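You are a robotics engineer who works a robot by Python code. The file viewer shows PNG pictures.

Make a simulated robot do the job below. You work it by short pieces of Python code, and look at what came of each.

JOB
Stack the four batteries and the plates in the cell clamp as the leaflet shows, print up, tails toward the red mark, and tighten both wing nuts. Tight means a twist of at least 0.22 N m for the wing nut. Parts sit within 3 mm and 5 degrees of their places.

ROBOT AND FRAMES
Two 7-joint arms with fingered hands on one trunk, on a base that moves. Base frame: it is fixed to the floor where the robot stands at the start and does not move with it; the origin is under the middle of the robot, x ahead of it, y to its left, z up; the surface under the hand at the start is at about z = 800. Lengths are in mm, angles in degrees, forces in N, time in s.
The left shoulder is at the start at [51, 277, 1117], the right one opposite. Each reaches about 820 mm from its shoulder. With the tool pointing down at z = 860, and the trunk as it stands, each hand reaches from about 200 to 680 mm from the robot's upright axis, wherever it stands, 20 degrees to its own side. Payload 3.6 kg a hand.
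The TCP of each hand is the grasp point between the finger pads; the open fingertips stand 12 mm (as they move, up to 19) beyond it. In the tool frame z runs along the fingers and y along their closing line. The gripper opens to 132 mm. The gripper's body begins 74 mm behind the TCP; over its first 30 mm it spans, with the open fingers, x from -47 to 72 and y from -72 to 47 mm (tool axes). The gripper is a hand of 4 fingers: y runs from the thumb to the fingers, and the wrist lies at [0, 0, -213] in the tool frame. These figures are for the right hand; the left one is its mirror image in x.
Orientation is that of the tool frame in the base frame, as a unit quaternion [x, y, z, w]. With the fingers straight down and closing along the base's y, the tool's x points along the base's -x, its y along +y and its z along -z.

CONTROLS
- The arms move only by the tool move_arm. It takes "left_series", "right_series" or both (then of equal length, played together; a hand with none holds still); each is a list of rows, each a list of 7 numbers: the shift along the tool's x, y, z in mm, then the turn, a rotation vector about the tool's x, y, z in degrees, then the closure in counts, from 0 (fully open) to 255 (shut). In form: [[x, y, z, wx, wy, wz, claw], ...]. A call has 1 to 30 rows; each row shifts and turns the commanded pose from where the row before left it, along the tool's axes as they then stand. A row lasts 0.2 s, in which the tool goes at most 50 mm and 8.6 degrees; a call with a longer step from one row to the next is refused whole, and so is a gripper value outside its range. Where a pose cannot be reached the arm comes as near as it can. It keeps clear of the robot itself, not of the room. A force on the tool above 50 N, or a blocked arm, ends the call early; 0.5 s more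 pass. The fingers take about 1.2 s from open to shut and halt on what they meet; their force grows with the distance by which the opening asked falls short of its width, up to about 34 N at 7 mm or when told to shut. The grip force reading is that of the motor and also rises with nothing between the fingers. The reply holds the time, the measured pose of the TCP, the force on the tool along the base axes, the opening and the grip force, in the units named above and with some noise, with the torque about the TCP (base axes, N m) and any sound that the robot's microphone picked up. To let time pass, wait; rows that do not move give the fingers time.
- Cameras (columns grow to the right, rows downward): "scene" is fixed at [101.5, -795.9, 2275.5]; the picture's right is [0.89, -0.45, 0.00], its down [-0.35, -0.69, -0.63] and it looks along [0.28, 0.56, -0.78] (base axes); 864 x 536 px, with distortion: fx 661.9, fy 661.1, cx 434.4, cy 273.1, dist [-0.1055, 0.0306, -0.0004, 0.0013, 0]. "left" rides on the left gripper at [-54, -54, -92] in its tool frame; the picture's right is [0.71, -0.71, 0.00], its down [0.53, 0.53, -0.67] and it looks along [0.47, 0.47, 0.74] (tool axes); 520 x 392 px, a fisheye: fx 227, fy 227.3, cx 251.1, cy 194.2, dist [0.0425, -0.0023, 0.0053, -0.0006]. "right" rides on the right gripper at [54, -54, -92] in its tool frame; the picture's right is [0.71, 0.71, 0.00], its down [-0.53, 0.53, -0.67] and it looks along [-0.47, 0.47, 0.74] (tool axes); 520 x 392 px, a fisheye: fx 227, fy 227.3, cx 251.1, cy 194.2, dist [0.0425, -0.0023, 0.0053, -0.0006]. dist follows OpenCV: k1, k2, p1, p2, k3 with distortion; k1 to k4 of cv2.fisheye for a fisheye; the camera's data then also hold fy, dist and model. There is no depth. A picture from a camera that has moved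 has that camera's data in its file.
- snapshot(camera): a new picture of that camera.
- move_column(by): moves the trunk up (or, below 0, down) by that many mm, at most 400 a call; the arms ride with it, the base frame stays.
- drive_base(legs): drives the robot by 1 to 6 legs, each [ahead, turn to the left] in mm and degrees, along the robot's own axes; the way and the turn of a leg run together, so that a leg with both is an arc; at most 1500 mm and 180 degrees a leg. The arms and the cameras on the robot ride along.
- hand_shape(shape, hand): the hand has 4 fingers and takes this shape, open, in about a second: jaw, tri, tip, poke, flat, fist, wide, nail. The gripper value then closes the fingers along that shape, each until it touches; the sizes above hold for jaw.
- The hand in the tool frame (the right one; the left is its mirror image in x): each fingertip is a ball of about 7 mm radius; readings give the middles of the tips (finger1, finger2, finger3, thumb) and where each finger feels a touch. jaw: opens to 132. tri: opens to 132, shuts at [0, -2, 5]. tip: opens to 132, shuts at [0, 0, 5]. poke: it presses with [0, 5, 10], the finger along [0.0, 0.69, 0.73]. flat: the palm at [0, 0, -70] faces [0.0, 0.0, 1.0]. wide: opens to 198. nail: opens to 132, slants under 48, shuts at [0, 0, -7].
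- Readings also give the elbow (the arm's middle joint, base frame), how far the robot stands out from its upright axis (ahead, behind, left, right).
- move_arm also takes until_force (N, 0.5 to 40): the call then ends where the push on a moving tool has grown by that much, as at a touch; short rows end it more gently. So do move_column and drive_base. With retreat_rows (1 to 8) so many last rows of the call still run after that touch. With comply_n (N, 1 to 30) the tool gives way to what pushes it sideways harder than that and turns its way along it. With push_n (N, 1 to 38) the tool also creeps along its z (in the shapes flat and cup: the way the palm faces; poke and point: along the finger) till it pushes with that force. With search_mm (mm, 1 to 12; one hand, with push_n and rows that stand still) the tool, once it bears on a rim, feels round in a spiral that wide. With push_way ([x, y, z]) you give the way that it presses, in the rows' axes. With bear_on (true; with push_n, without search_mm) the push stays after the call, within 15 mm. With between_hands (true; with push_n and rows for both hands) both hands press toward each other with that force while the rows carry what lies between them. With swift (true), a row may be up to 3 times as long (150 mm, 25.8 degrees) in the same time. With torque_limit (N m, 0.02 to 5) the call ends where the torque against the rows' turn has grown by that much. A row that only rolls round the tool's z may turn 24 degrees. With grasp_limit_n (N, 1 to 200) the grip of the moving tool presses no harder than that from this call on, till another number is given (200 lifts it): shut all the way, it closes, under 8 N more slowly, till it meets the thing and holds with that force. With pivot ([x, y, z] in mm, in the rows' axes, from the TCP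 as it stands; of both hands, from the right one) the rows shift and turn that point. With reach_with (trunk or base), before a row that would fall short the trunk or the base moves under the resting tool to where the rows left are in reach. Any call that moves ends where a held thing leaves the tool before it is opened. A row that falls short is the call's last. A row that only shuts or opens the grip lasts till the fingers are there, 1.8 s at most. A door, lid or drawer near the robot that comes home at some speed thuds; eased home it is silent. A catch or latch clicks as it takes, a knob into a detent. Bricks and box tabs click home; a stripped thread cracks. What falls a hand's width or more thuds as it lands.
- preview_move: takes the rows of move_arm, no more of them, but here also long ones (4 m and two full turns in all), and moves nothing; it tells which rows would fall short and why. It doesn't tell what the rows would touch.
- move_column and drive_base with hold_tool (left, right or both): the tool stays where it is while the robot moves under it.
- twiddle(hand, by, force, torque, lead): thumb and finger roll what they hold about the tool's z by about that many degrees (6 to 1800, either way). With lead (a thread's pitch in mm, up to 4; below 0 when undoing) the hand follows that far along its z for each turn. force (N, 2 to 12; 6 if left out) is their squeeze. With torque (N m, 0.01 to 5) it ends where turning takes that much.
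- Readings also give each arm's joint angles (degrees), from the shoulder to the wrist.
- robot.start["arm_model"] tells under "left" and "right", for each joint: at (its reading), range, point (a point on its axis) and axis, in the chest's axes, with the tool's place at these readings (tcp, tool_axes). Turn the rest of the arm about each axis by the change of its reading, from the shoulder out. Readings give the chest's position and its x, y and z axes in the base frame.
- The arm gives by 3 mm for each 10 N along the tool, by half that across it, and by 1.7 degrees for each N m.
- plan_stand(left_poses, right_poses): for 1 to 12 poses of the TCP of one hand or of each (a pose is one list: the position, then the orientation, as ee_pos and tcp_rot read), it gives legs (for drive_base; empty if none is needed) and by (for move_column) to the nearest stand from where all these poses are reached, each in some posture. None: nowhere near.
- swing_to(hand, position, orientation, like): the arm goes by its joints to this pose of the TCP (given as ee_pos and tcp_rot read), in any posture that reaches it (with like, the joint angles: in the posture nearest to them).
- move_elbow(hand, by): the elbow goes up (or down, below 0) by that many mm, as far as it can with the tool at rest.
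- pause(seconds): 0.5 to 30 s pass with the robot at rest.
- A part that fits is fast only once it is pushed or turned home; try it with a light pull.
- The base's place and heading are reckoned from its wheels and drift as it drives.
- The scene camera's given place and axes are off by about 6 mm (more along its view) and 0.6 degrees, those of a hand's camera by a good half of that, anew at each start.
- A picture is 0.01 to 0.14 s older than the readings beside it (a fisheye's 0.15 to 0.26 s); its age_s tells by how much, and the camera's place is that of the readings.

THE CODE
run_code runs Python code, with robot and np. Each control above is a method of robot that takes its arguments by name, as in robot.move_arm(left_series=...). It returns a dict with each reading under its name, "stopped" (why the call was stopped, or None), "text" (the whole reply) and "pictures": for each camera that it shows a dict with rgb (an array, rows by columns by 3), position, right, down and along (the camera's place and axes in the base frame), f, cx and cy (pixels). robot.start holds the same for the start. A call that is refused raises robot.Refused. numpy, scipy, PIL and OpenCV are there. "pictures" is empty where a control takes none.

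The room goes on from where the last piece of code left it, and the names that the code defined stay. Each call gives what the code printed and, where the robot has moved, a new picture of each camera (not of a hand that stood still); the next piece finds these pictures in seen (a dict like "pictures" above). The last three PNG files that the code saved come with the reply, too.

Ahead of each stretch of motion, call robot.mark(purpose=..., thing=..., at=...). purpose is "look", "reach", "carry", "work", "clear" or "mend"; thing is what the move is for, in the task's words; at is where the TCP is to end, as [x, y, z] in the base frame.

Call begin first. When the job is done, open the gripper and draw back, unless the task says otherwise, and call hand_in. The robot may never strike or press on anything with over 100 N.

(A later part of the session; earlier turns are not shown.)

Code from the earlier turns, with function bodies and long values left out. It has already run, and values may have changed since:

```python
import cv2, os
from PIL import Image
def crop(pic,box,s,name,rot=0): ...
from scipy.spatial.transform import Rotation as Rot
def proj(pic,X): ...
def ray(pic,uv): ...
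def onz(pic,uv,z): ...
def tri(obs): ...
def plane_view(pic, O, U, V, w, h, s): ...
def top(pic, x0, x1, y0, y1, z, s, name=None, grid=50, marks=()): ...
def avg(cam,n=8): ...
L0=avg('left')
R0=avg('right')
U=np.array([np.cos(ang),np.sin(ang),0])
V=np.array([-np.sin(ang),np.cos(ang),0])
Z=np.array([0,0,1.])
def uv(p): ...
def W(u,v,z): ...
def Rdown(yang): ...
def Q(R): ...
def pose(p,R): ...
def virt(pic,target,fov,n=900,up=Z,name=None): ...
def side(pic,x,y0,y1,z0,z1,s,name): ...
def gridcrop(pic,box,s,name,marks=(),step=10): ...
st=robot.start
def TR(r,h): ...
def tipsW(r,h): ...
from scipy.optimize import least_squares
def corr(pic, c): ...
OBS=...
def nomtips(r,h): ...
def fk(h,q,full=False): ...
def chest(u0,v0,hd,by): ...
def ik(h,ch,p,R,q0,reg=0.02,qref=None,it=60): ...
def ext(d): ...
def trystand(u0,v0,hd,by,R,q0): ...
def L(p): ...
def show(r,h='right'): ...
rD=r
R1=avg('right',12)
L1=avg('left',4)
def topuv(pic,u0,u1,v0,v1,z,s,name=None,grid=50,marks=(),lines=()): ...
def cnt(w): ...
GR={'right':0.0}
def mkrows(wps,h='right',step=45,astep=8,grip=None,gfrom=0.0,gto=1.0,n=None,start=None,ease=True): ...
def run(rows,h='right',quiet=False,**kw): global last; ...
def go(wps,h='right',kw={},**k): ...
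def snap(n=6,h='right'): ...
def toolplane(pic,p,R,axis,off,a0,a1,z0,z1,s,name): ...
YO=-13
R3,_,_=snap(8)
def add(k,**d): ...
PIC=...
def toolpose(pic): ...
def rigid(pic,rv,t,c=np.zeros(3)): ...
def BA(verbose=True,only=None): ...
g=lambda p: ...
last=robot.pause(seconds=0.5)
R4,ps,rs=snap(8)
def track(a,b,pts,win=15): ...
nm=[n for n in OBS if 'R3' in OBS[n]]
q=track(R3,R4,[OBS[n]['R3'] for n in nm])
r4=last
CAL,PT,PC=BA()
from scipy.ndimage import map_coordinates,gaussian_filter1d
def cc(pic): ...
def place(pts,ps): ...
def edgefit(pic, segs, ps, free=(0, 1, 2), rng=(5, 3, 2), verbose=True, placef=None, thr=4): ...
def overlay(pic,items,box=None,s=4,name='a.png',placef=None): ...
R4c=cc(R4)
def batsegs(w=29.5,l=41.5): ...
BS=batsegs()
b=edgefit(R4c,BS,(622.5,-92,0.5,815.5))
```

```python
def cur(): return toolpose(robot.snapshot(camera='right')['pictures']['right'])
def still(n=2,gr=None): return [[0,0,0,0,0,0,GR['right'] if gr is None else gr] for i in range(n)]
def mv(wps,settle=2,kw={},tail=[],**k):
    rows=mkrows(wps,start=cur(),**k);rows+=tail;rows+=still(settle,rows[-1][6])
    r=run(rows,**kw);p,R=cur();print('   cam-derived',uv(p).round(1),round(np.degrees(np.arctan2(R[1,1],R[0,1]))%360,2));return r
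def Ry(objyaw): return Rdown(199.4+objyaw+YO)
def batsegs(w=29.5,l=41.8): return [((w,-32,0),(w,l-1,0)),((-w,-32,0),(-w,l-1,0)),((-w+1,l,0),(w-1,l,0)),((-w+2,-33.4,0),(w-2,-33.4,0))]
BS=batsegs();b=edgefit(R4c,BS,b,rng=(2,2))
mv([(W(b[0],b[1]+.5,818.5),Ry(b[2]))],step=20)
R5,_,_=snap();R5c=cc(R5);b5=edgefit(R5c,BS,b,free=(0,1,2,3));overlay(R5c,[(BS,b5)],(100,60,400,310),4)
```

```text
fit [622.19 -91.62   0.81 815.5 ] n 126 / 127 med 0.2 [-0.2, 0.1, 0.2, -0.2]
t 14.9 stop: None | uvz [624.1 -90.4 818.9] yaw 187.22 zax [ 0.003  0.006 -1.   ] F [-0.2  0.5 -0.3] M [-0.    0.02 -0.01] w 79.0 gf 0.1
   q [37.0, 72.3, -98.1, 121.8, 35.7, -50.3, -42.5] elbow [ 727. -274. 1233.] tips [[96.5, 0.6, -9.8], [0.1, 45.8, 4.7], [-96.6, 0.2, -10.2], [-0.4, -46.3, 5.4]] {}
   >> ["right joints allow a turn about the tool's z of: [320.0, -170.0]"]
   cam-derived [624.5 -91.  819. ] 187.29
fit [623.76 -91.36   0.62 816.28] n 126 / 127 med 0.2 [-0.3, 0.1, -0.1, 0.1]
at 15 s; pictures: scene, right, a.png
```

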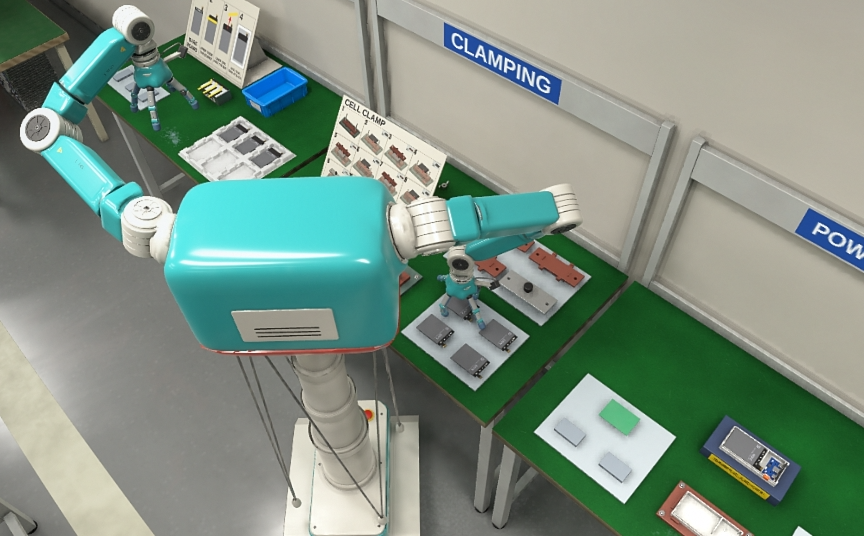

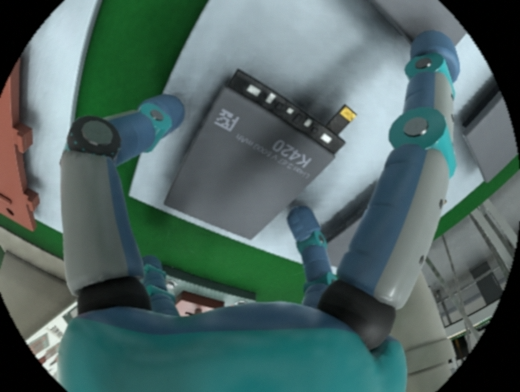

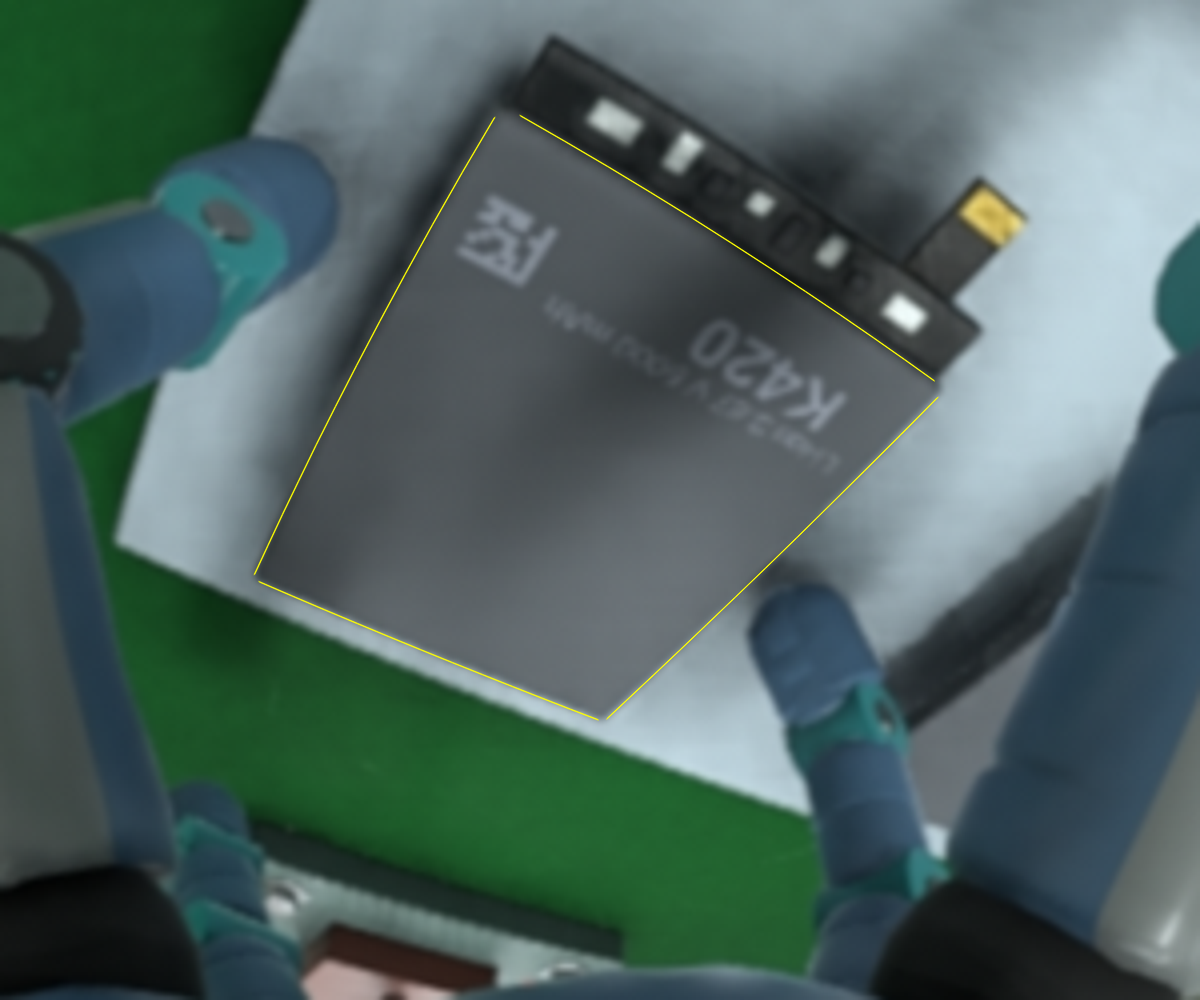

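```python
run(still(1,255),grasp_limit_n=10)
robot.mark(purpose='carry',thing='first battery',at=L(W(571,156,826)))
mv([(cur()[0]+[0,0,25],None)],step=13,settle=2)
R6,_,_=snap();R6c=cc(R6)
def place6(pts,ps):
    # ps: u,v,yaw,z,tilt about u (deg), tilt about v (deg)
    pts=np.atleast_2d(pts);R=Rot.from_euler('xyz',[ps[4],ps[5],ps[2]],degrees=True).as_matrix();q=pts@R.T+[ps[0],ps[1],ps[3]]
    return q[:,:1]*U+q[:,1:2]*V+q[:,2:]*Z
p,R=toolpose(R6)
b6=edgefit(R6c,BS,np.r_[b5[:3],p[2]-2.7,0,0],free=range(6),placef=place6,rng=(6,3,2));overlay(R6c,[(BS,b6)],(100,60,400,310),4,placef=place6)
```

```text
t 16.6 stop: None | uvz [622.9 -91.5 820.1] yaw 187.22 zax [ 0.003  0.006 -1.   ] F [-1.9  0.3  0.6] M [ 0.02 -0.02  0.05] w 43.4 gf 10.2
   q [37.0, 72.3, -98.0, 121.9, 35.7, -50.4, -42.5] elbow [ 726. -272. 1236.] tips [[88.4, 0.2, -2.6], [0.6, 25.2, 4.0], [-87.5, 0.0, -3.3], [0.0, -24.0, 4.0]] {'right_touch': [None, [-0.9, 19.9, 3.9], None, [1.3, -19.7, 4.3]]}
   >> ["right joints allow a turn about the tool's z of: [320.0, -170.0]"]
t 18.1 stop: None | uvz [624.6 -92.2 845.8] yaw 187.22 zax [ 0.006  0.006 -1.   ] F [-0.2 -0.2 -0.5] M [ 0.05  0.02 -0.01] w 27.9 gf 9.8
   q [38.8, 75.6, -97.6, 126.6, 37.3, -52.3, -42.8] elbow [ 731. -278. 1253.] tips [[77.3, -0.4, 3.1], [0.0, 12.4, 0.6], [-75.8, -0.8, 3.9], [-0.4, -16.0, 2.7]] {'right_touch': [None, [-2.1, 35.7, -35.9], None, [-0.8, -13.0, 0.0]]}
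   >> ["right joints allow a turn about the tool's z of: [320.0, -170.0]"]
   cam-derived [624.2 -92.  844.3] 187.31
fit [622.52 -88.44  -1.53 837.45  -3.86  12.26] n 23 / 127 med 0.33 [0.0, 0.1, -0.5, 0.0]
at 18 s; pictures: scene, right, a.png
```

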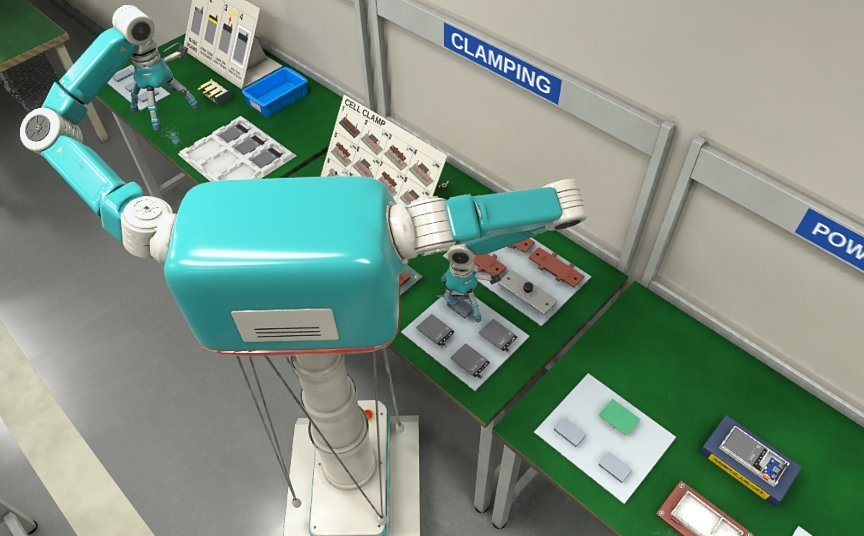

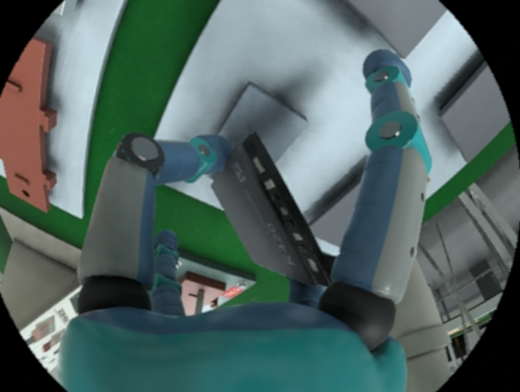

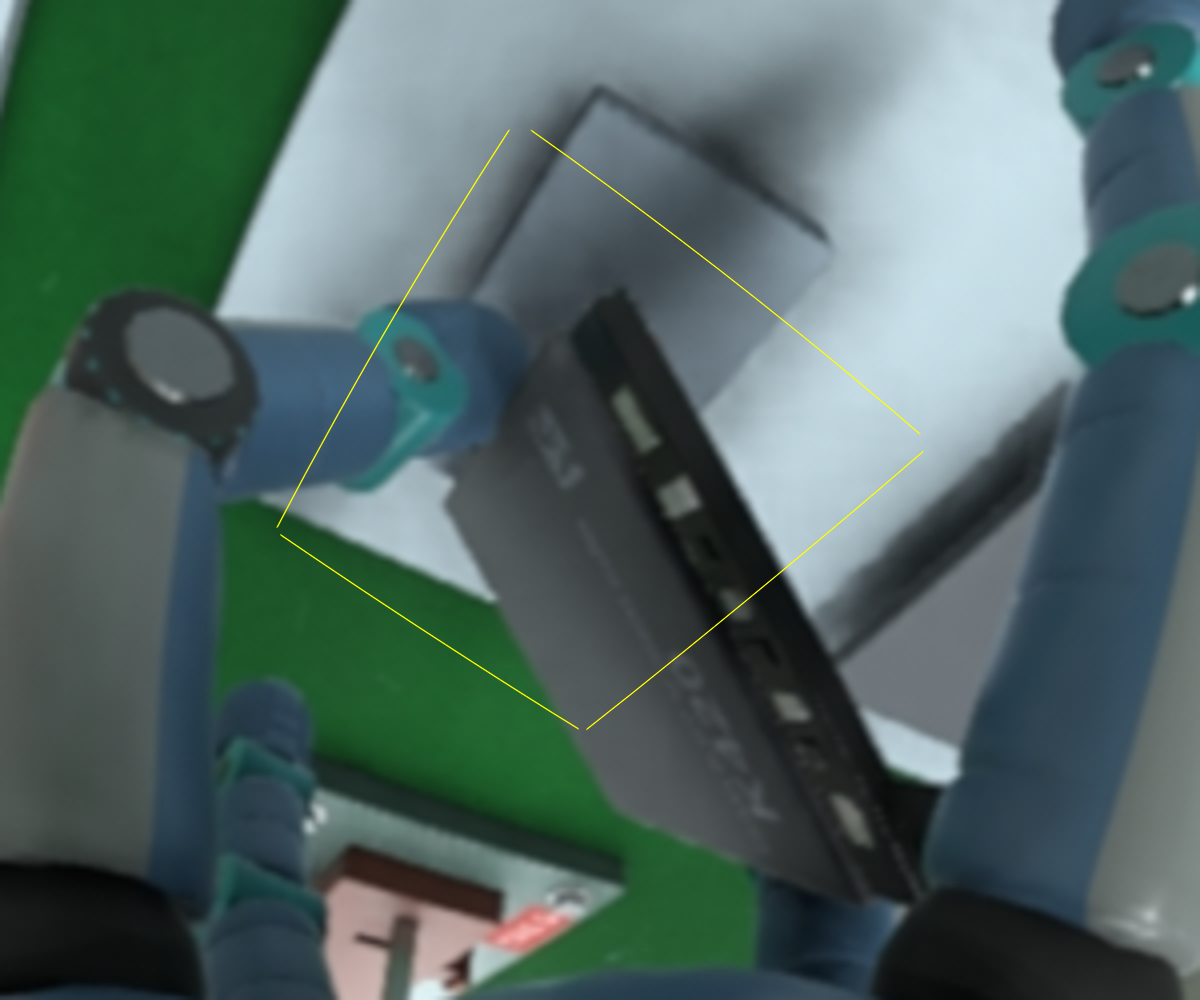

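```python
p6,R6r=toolpose(R6)
# print features from R5
feat5={'qr':(226.5,120),'w1':(253.5,89.7),'w2':(270.5,97.7),'w5':(326,138)}
mod={k:(uv(onz(R5c,[o],b5[3])[0])-[b5[0],b5[1],b5[3]]) for k,o in feat5.items()};print(mod)
M=np.array([[29.5,41.8,0],[-29.5,41.8,0],[29.5,-33.4,0],[-29.5,-33.4,0],mod['qr'],mod['w1'],mod['w2'],mod['w5']])
O=np.array([(211,186),(254,261),(242,143),(316,285),(238,171),(258.7,164.5),(269.3,184),(313,264.5)])
s=least_squares(lambda x:(proj(R6c,place6(M,x))-O).ravel(),[615,-92,0,860,0,35],loss='soft_l1');print(s.x.round(1),s.fun.round(1))
b6=s.x
print('corners in tool',((place6(M[:4],b6)-p6)@R6r).round(1))
tp=np.array(last['right_fingertips']);tc=np.array([t for t in last['right_touch'] if t])
gridcrop(R6,(110,30,440,320),4,'a.png',np.r_[proj(R6c,p6+tp@R6r.T),proj(R6c,p6+tc@R6r.T),proj(R6c,place6(M,b6))])
p5,R5r=toolpose(R5);tp5=np.array([[96.5,0,-10],[0,46,5],[-96.5,0,-10],[0,-46,5]])
def balls(pic,pc,p,R,tps,box,s,name,rad=7):
    im=Image.fromarray(pic['rgb']).crop(box);im=np.array(im.resize((int(im.width*s),int(im.height*s)),Image.BICUBIC))
    for t in tps:
        c=p+R@t;d=c-pc['position'];d/=np.linalg.norm(d);e1=np.cross(d,Z);e1/=np.linalg.norm(e1);e2=np.cross(d,e1);a=np.linspace(0,6.3,40)[:,None]
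        x=(proj(pc,c+rad*(np.cos(a)*e1+np.sin(a)*e2))-box[:2]+.5)*s
        cv2.polylines(im,[np.round(x*8).astype(np.int32)],False,(255,255,0),1,cv2.LINE_AA,3)
    Image.fromarray(im).save(name)
balls(R5,R5c,p5,R5r,tp5,(120,20,470,300),3.8,'b.png')
```

```text
{'qr': array([ 22.00335453, -20.8032142 ,   0.        ]), 'w1': array([ 19.74526505, -37.57412921,   0.        ]), 'w2': array([ 12.44135244, -38.52878456,   0.        ]), 'w5': array([-18.23348774, -38.01049906,   0.        ])}
[611.8 -80.9 -20.7 856.5 -46.5  35. ] [-0.1 -1.4 -0.3  0.5 -1.3  0.5  1.2  0.9  3.4  0.1 -0.4  0.2  0.8 -0.3 -1.5 -1.3]
corners in tool [[-35.5   3.5  29.8]
 [-43.   51.2  -4.1]
 [ 20.  -19.8 -15.3]
 [ 12.5  27.9 -49.2]]
at 18 s; pictures: a.png, b.png
```

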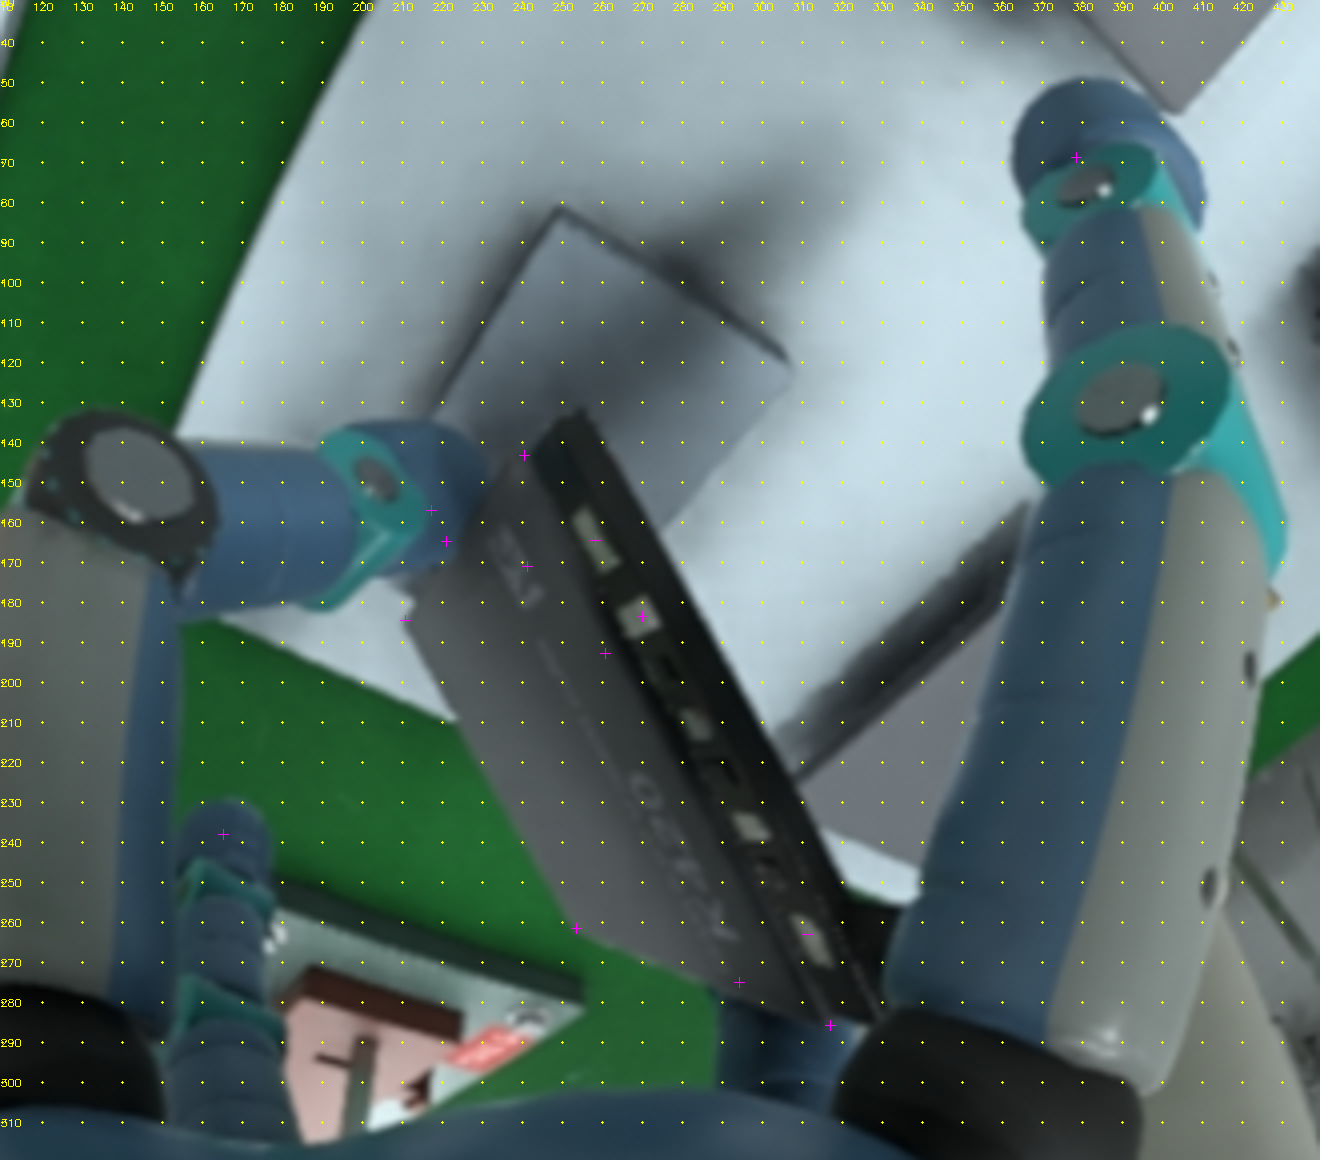

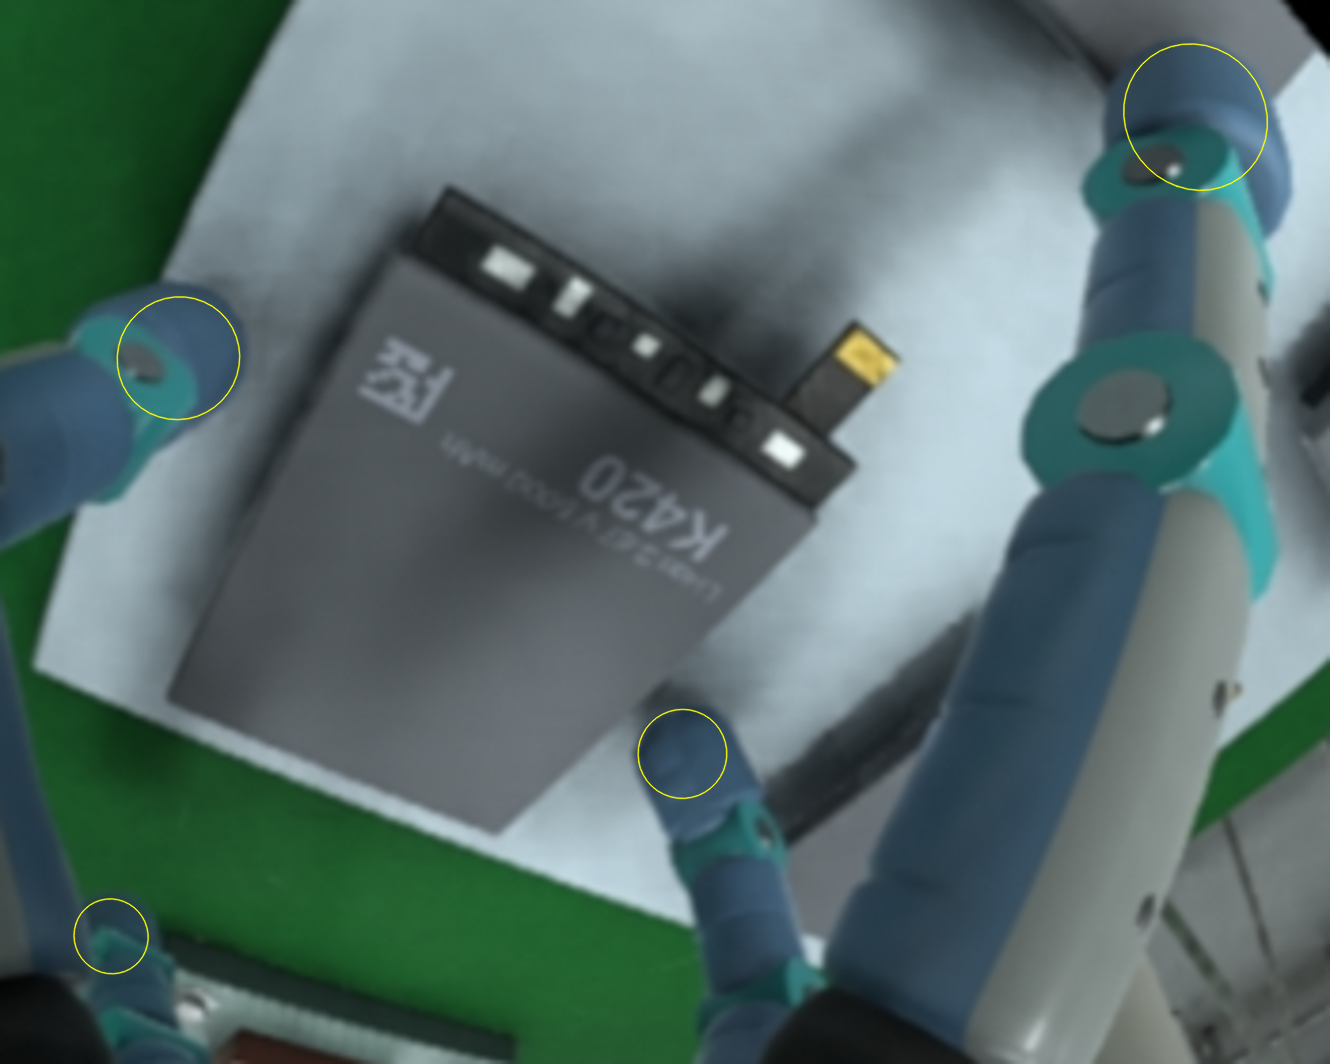

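```python
for z in (808,811,814,817): 
    x=uv(onz(R6c,[[249,82.5],[306.5,122.5],[216,134],[276,161],[206,174]],z));print(z,x[:,:2].round(1).tolist())
topuv(R6c,560,690,-160,-30,812,8,'a.png',grid=10)
topuv(R5c,560,690,-160,-30,816,8,'b.png',grid=10)
gridcrop(R5,(300,120,520,290),6,'c.png')
```

```text
808 [[642.0, -124.0], [601.9, -123.2], [641.8, -87.5], [600.5, -91.4], [633.6, -57.3]]
811 [[642.4, -124.7], [603.3, -123.9], [642.2, -89.1], [601.9, -92.9], [634.2, -59.6]]
814 [[642.8, -125.3], [604.7, -124.6], [642.6, -90.7], [603.3, -94.4], [634.7, -62.0]]
817 [[643.1, -126.0], [606.1, -125.2], [642.9, -92.3], [604.7, -95.9], [635.3, -64.3]]
at 18 s; pictures: a.png, b.png, c.png
```

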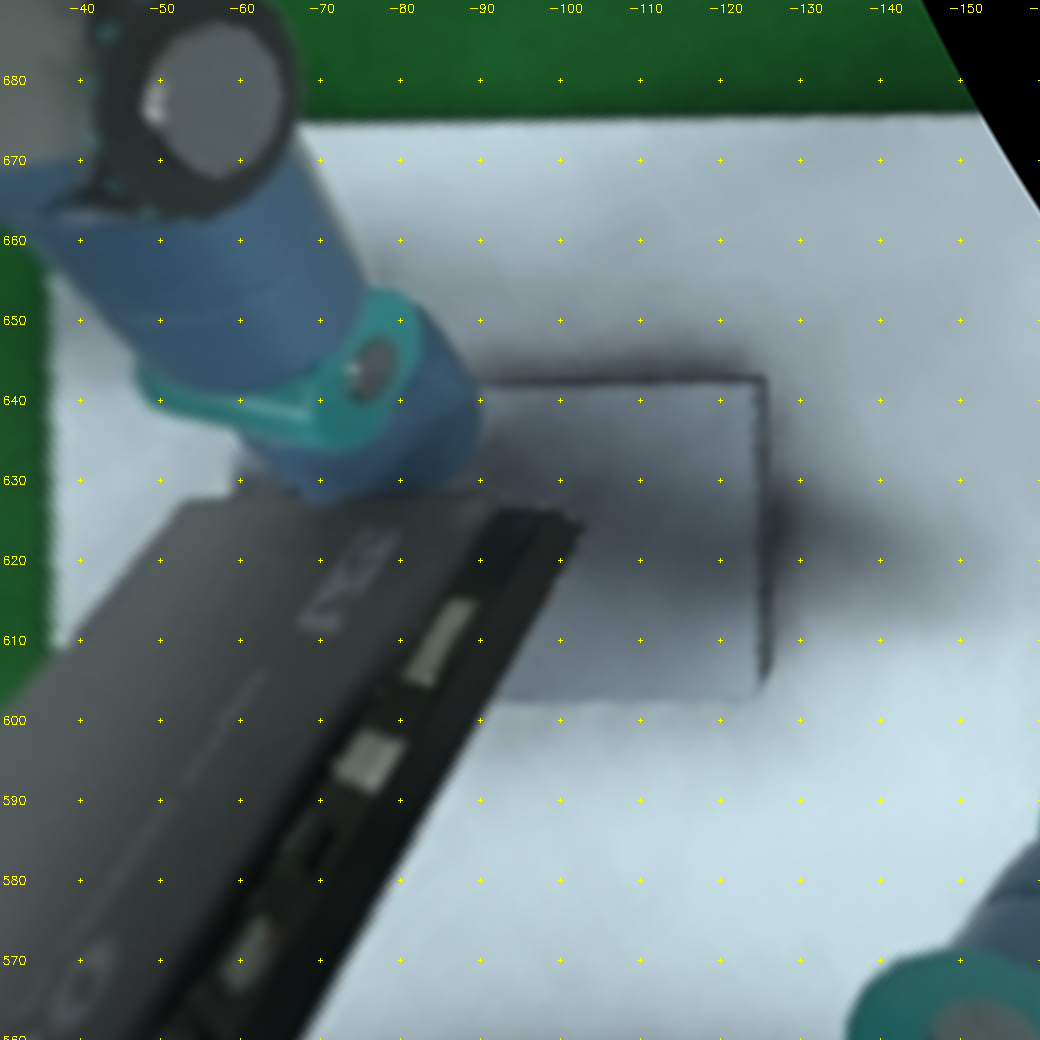

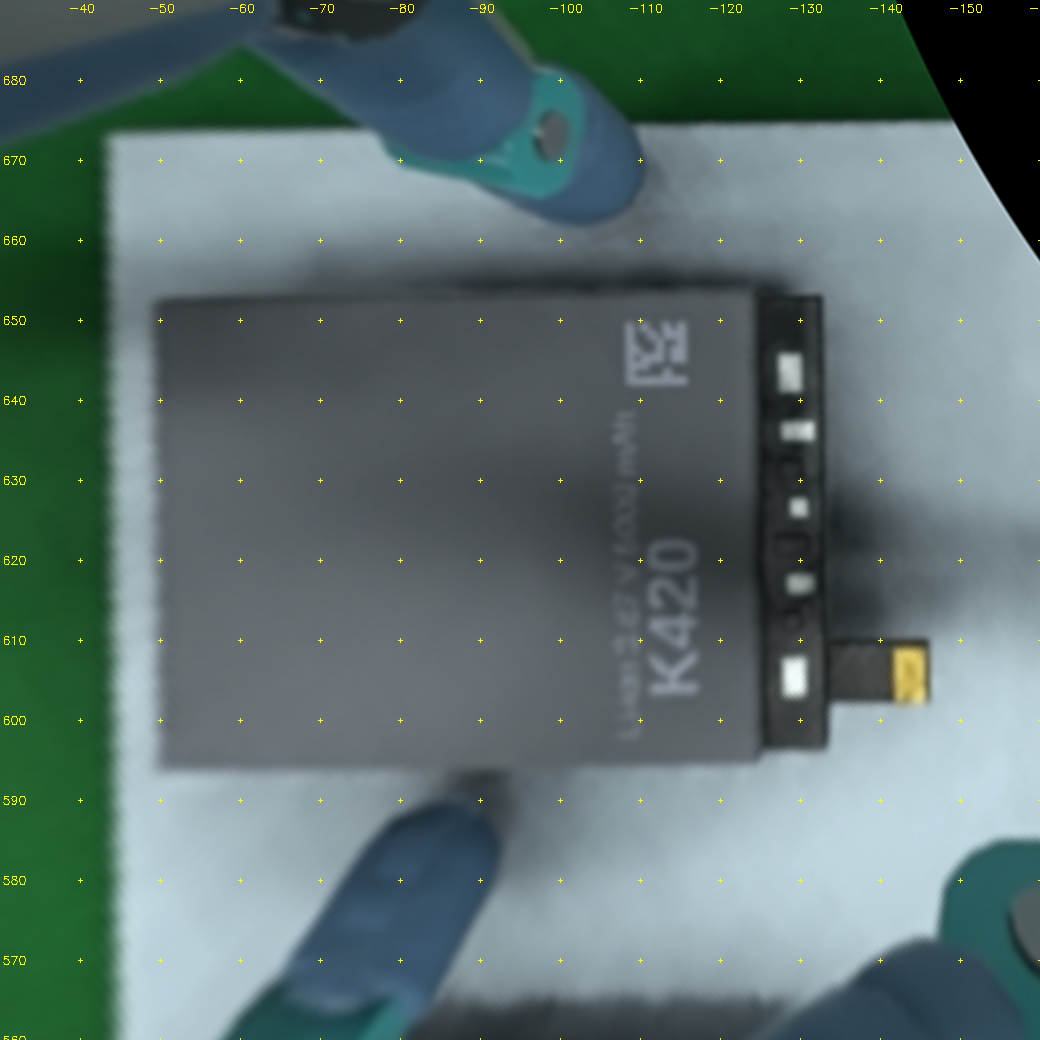

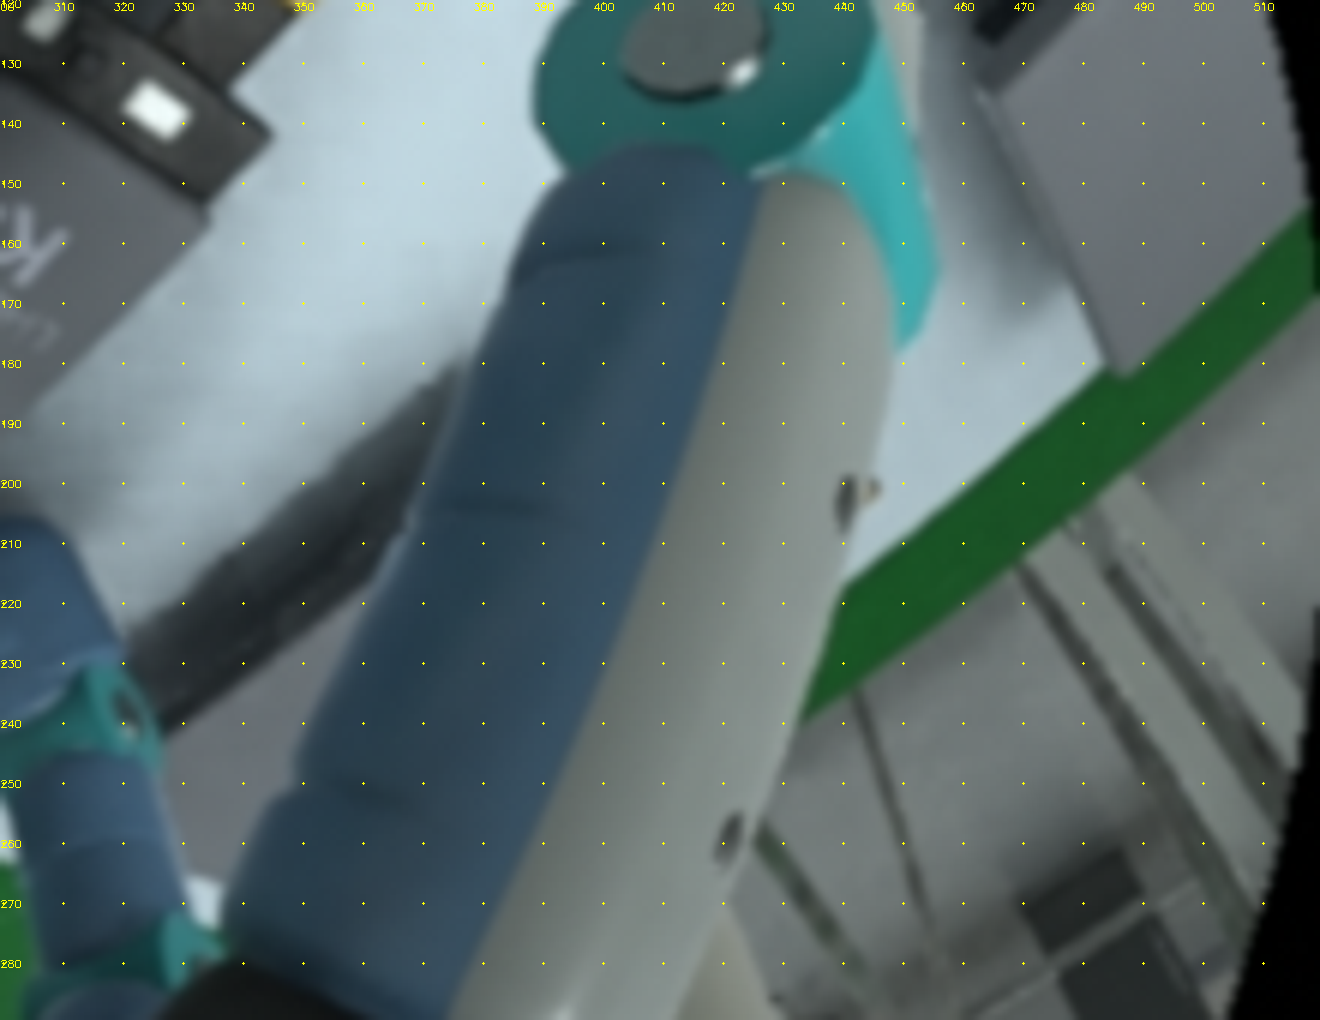

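```python
robot.mark(purpose='mend',thing='first battery',at=L(W(622,-108,823)))
mv([(W(626,-93,849),None),(W(630.5,-99.5,846),None)],step=6,settle=0,ease=False)
mv([(W(625,-105,838),None),(W(622.5,-108,828),None),(W(622,-108.5,821),None)],step=2.5,settle=0,ease=False,kw=dict(until_force=3))
last=robot.pause(seconds=0.5);show(last)
R7,_,_=snap();R7c=cc(R7);p7,R7r=toolpose(R7);print(uv(p7))
gridcrop(R7,(110,30,440,320),4,'a.png')
```

```text
t 19.2 stop: stopped in row 3 (right hand): the held thing left the tool; the commanded pose is now the measured one | uvz [626.4 -93.  850.5] yaw 187.22 zax [ 0.003  0.006 -1.   ] F [-0.8 -0.1  0.5] M [-0.   -0.04 -0.01] w 6.7 gf 0.2
   q [39.1, 76.5, -97.6, 127.2, 37.8, -52.1, -43.2] elbow [ 730. -283. 1258.] tips [[95.1, 0.5, -9.3], [0.3, 11.6, 4.3], [-95.7, -0.5, -8.9], [0.3, -9.0, 6.0]] {}
   >> ["right joints allow a turn about the tool's z of: [320.0, -170.0]", 'stopped in row 3 (right hand): the held thing left the tool; the commanded pose is now the measured one']
   cam-derived [625.6 -93.  848.5] 187.35
t 22.4 stop: stopped in row 13 (right hand): the force on the tool changed by as much as was asked; the commanded pose now lies on the row's line, as far along as the tool got | uvz [ 623.4 -106.3  829.5] yaw 187.22 zax [ 0.006  0.006 -1.   ] F [ 0.1 -0.4 -0.2] M [-0.01 -0.02  0.02] w 0.0 gf 10.0
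   q [35.9, 75.7, -98.1, 124.6, 34.2, -49.9, -42.6] elbow [ 725. -286. 1245.] tips [[76.6, 0.7, 4.2], [0.1, 5.5, 4.4], [-74.8, 0.1, 3.9], [-0.3, -2.2, 5.3]] {}
   >> ["right joints allow a turn about the tool's z of: [320.0, -170.0]", "stopped in row 13 (right hand): the force on the tool changed by as much as was asked; the commanded pose now lies on the row's line, as far along as the tool got"]
   cam-derived [ 624.4 -109.4  828.8] 187.3
t 22.9 stop: None | uvz [ 623.6 -106.2  829.2] yaw 187.22 zax [ 0.003  0.004 -1.   ] F [-0.4 -0.4  1.7] M [-0.04  0.04 -0.02] w 0.0 gf 10.5
   q [35.9, 75.6, -98.1, 124.5, 34.4, -49.9, -42.6] elbow [ 726. -285. 1248.] tips [[76.6, 0.7, 4.2], [0.1, 5.5, 4.4], [-74.8, 0.1, 3.9], [-0.3, -2.2, 5.3]] {'right_touch': [[82.5, 1.4, 9.0], [-8.9, 33.5, -38.7], None, None]}
[ 624.67648517 -109.20836923  828.4626697 ]
at 23 s; pictures: scene, right, a.png
```

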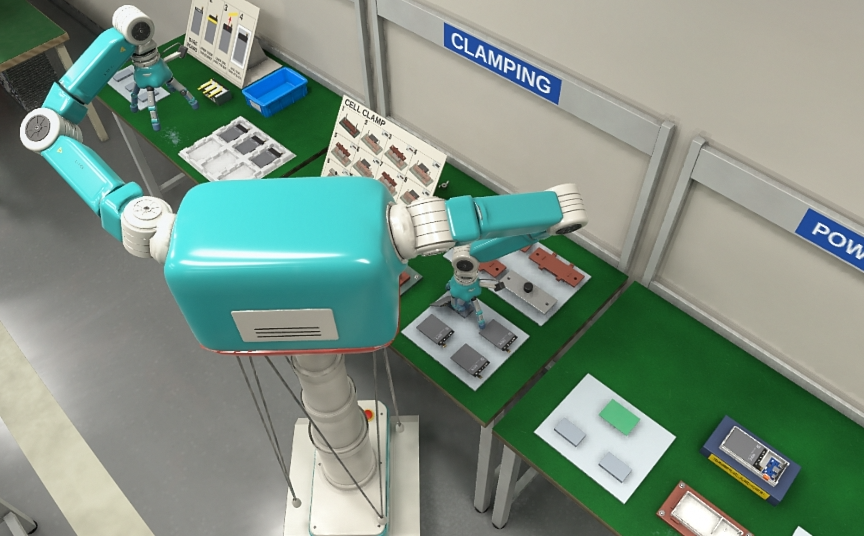

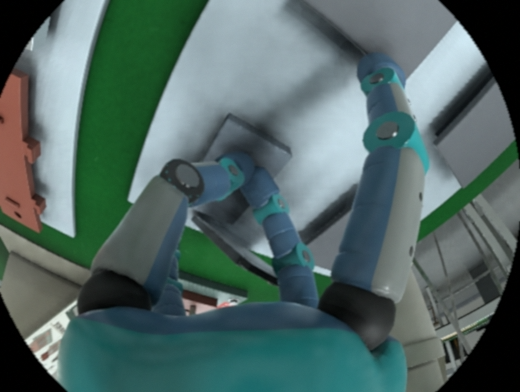

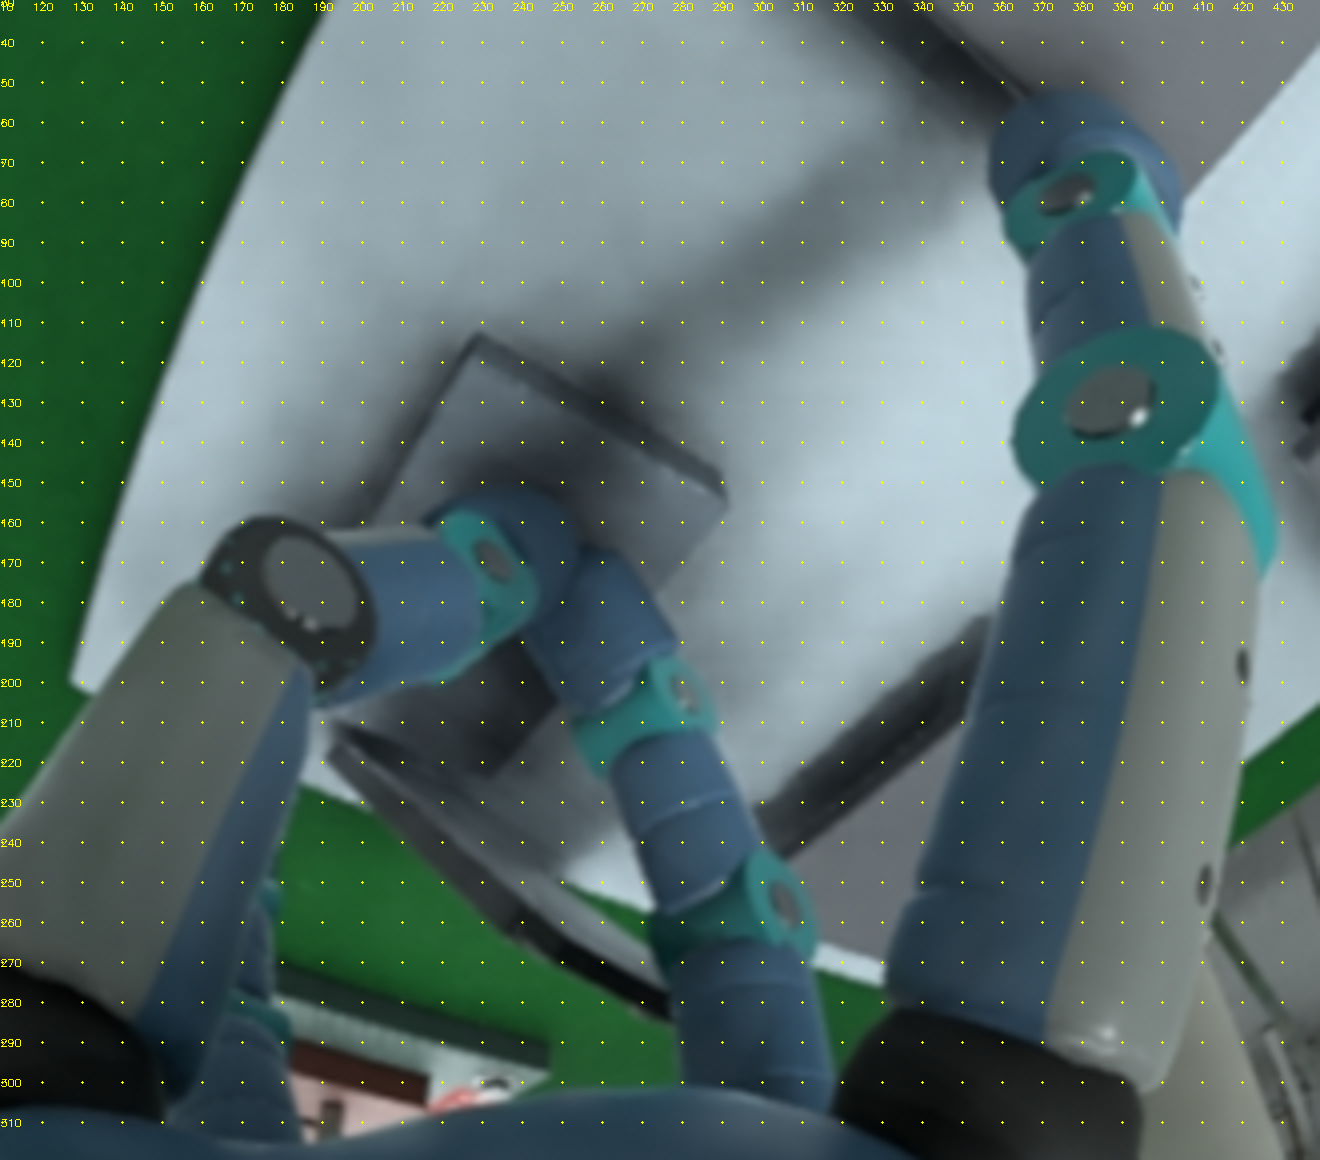

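```python
S2=avg('scene',10)
gridcrop(S2,(420,270,520,360),12,'a.png')
gridcrop(R7,(160,180,310,310),8,'b.png')
L2=avg('left',3)
print(proj(corr(L2,CAL['left']),W(620,-70,830)))
```

```text
[[476.01850729 -18.55957551]]
at 23 s; pictures: a.png, b.png
```

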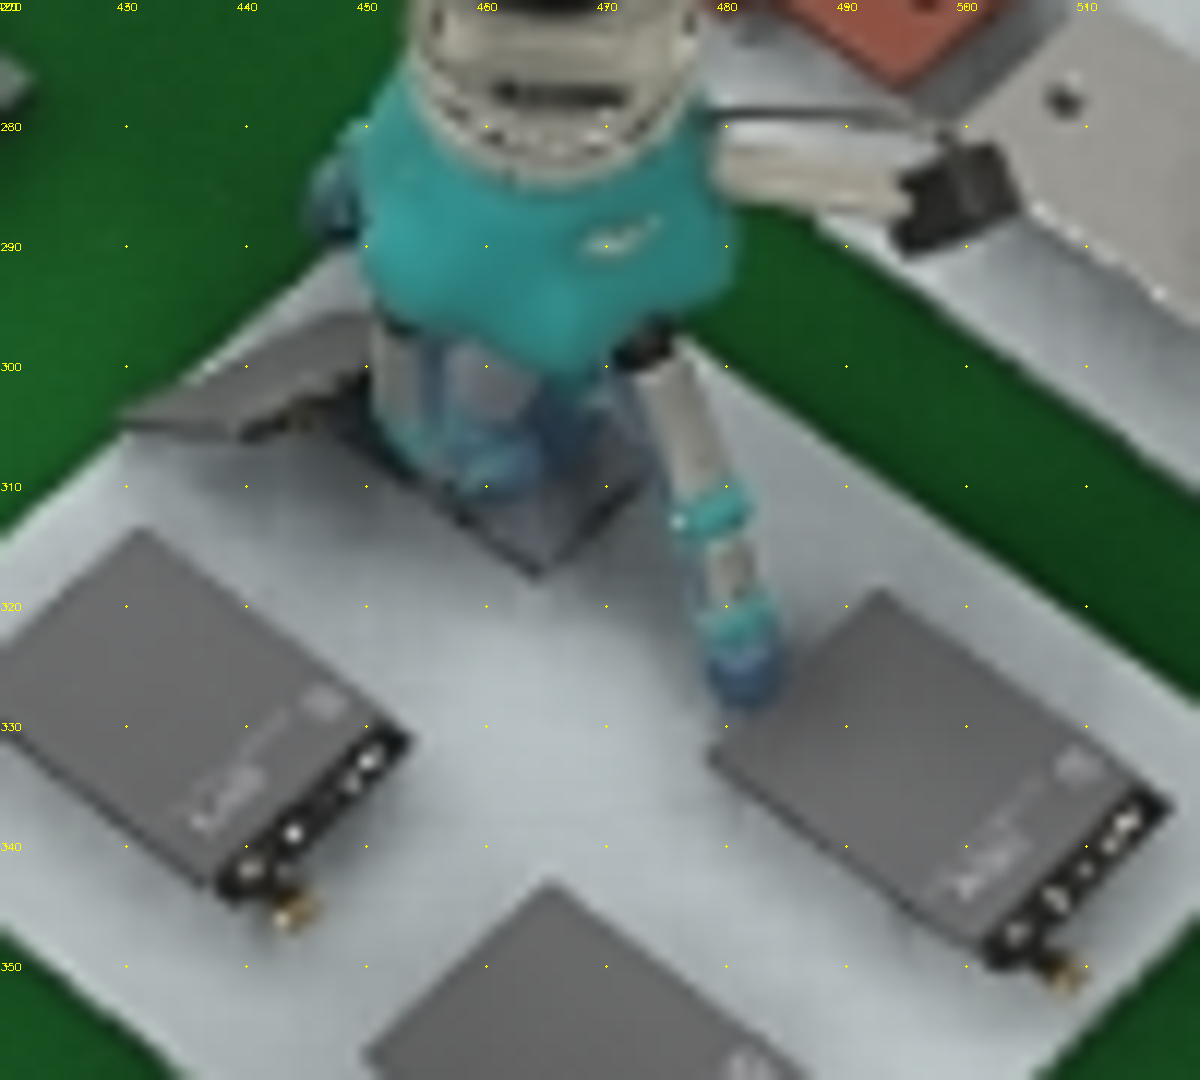

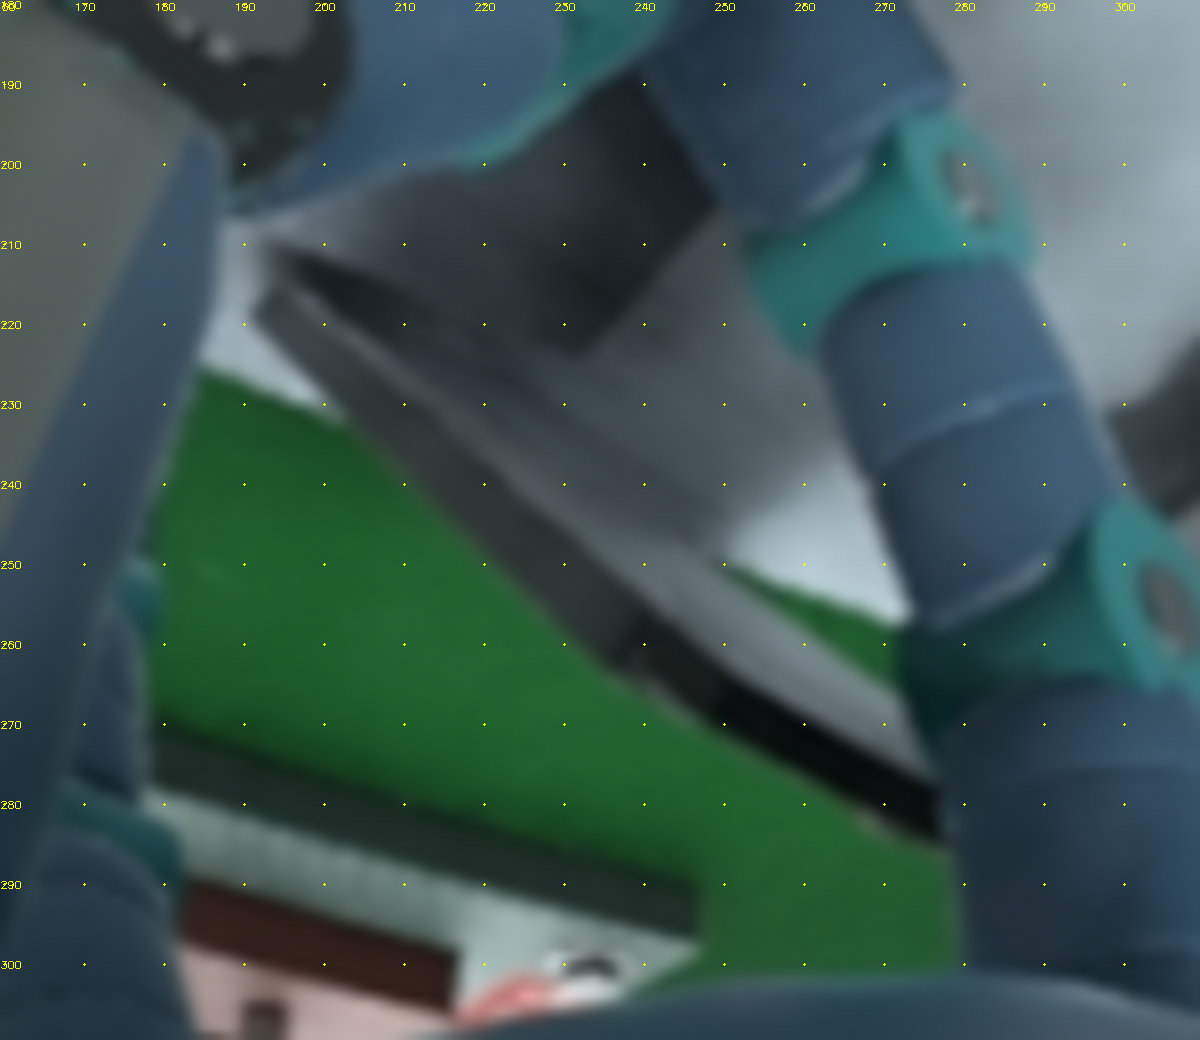

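```python
Sc=PC['S0']
S2c=dict(Sc);S2c['rgb']=S2['rgb']
th=4.5
ob=[(R7c,(29.5,41.8,0),(191,219)),(R7c,(29.5,41.8,-th),(195,215)),(R7c,(29.5,-33.4,0),(237,265)),(R7c,(29.5,-33.4,-th),(240,256.5)),(R7c,(28.5,-41.8,-th),(250,264)),
 (S2c,(-29.5,41.8,0),(429,304)),(S2c,(-28.5,-41.8,-2),(439.5,306.3)),(S2c,(-18,-52,-3),(444.7,304.3)),(S2c,(29.5,41.8,0),(448,295))]
def f(x): return np.concatenate([(proj(p,place6(np.array(m,float),x))[0]-o)*(1 if p is R7c else 2) for p,m,o in ob])
s=least_squares(f,[600,-70,20,840,-50,10],loss='soft_l1');b7=s.x;print(b7.round(1),s.fun.round(1))
def box(w,l,t,z0=0):
    c=[(w,l),(w,-l),(-w,-l),(-w,l)];S=[]
    for i in range(4):
        S+=[((*c[i],z0),(*c[(i+1)%4],z0)),((*c[i],z0-t),(*c[(i+1)%4],z0-t)),((*c[i],z0),(*c[i],z0-t))]
    return S
BB=box(29.5,41.8,th)+[((-18,-41.8,-3),(-18,-54,-3))]
C8=np.array([(29.5,41.8,-th),(-29.5,41.8,-th),(29.5,-41.8,-th),(-29.5,-41.8,-th),(0,0,-th/2)])
print(uv(place6(C8,b7)).round(1));print(((place6(C8,b7)-p7)@R7r).round(1))
overlay(R7c,[(BB,b7)],(160,180,340,320),6,'a.png',place6);overlay(S2c,[(BB,b7)],(420,280,480,330),16,'b.png',place6)
```

```text
[591.7 -57.8 -14.9 834.  -48.3  -1. ] [-0.   0.5 -0.7 -0.5 -1.9 -0.7  0.5 -0.2  1.   0.9  0.   0.8  0.5 -1.2 -0.1  0.2 -1.4  0.2]
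[[627.  -41.9 800.3]
 [570.  -26.7 799.3]
 [611.7 -95.4 862.7]
 [554.7 -80.2 861.7]
 [591.3 -59.4 832.5]]
[[-66.2  12.   28.4]
 [-68.9  70.9  29.4]
 [-11.   15.5 -34.3]
 [-13.8  74.5 -33.3]
 [-41.6  43.2  -3.9]]
at 23 s; pictures: a.png, b.png
```

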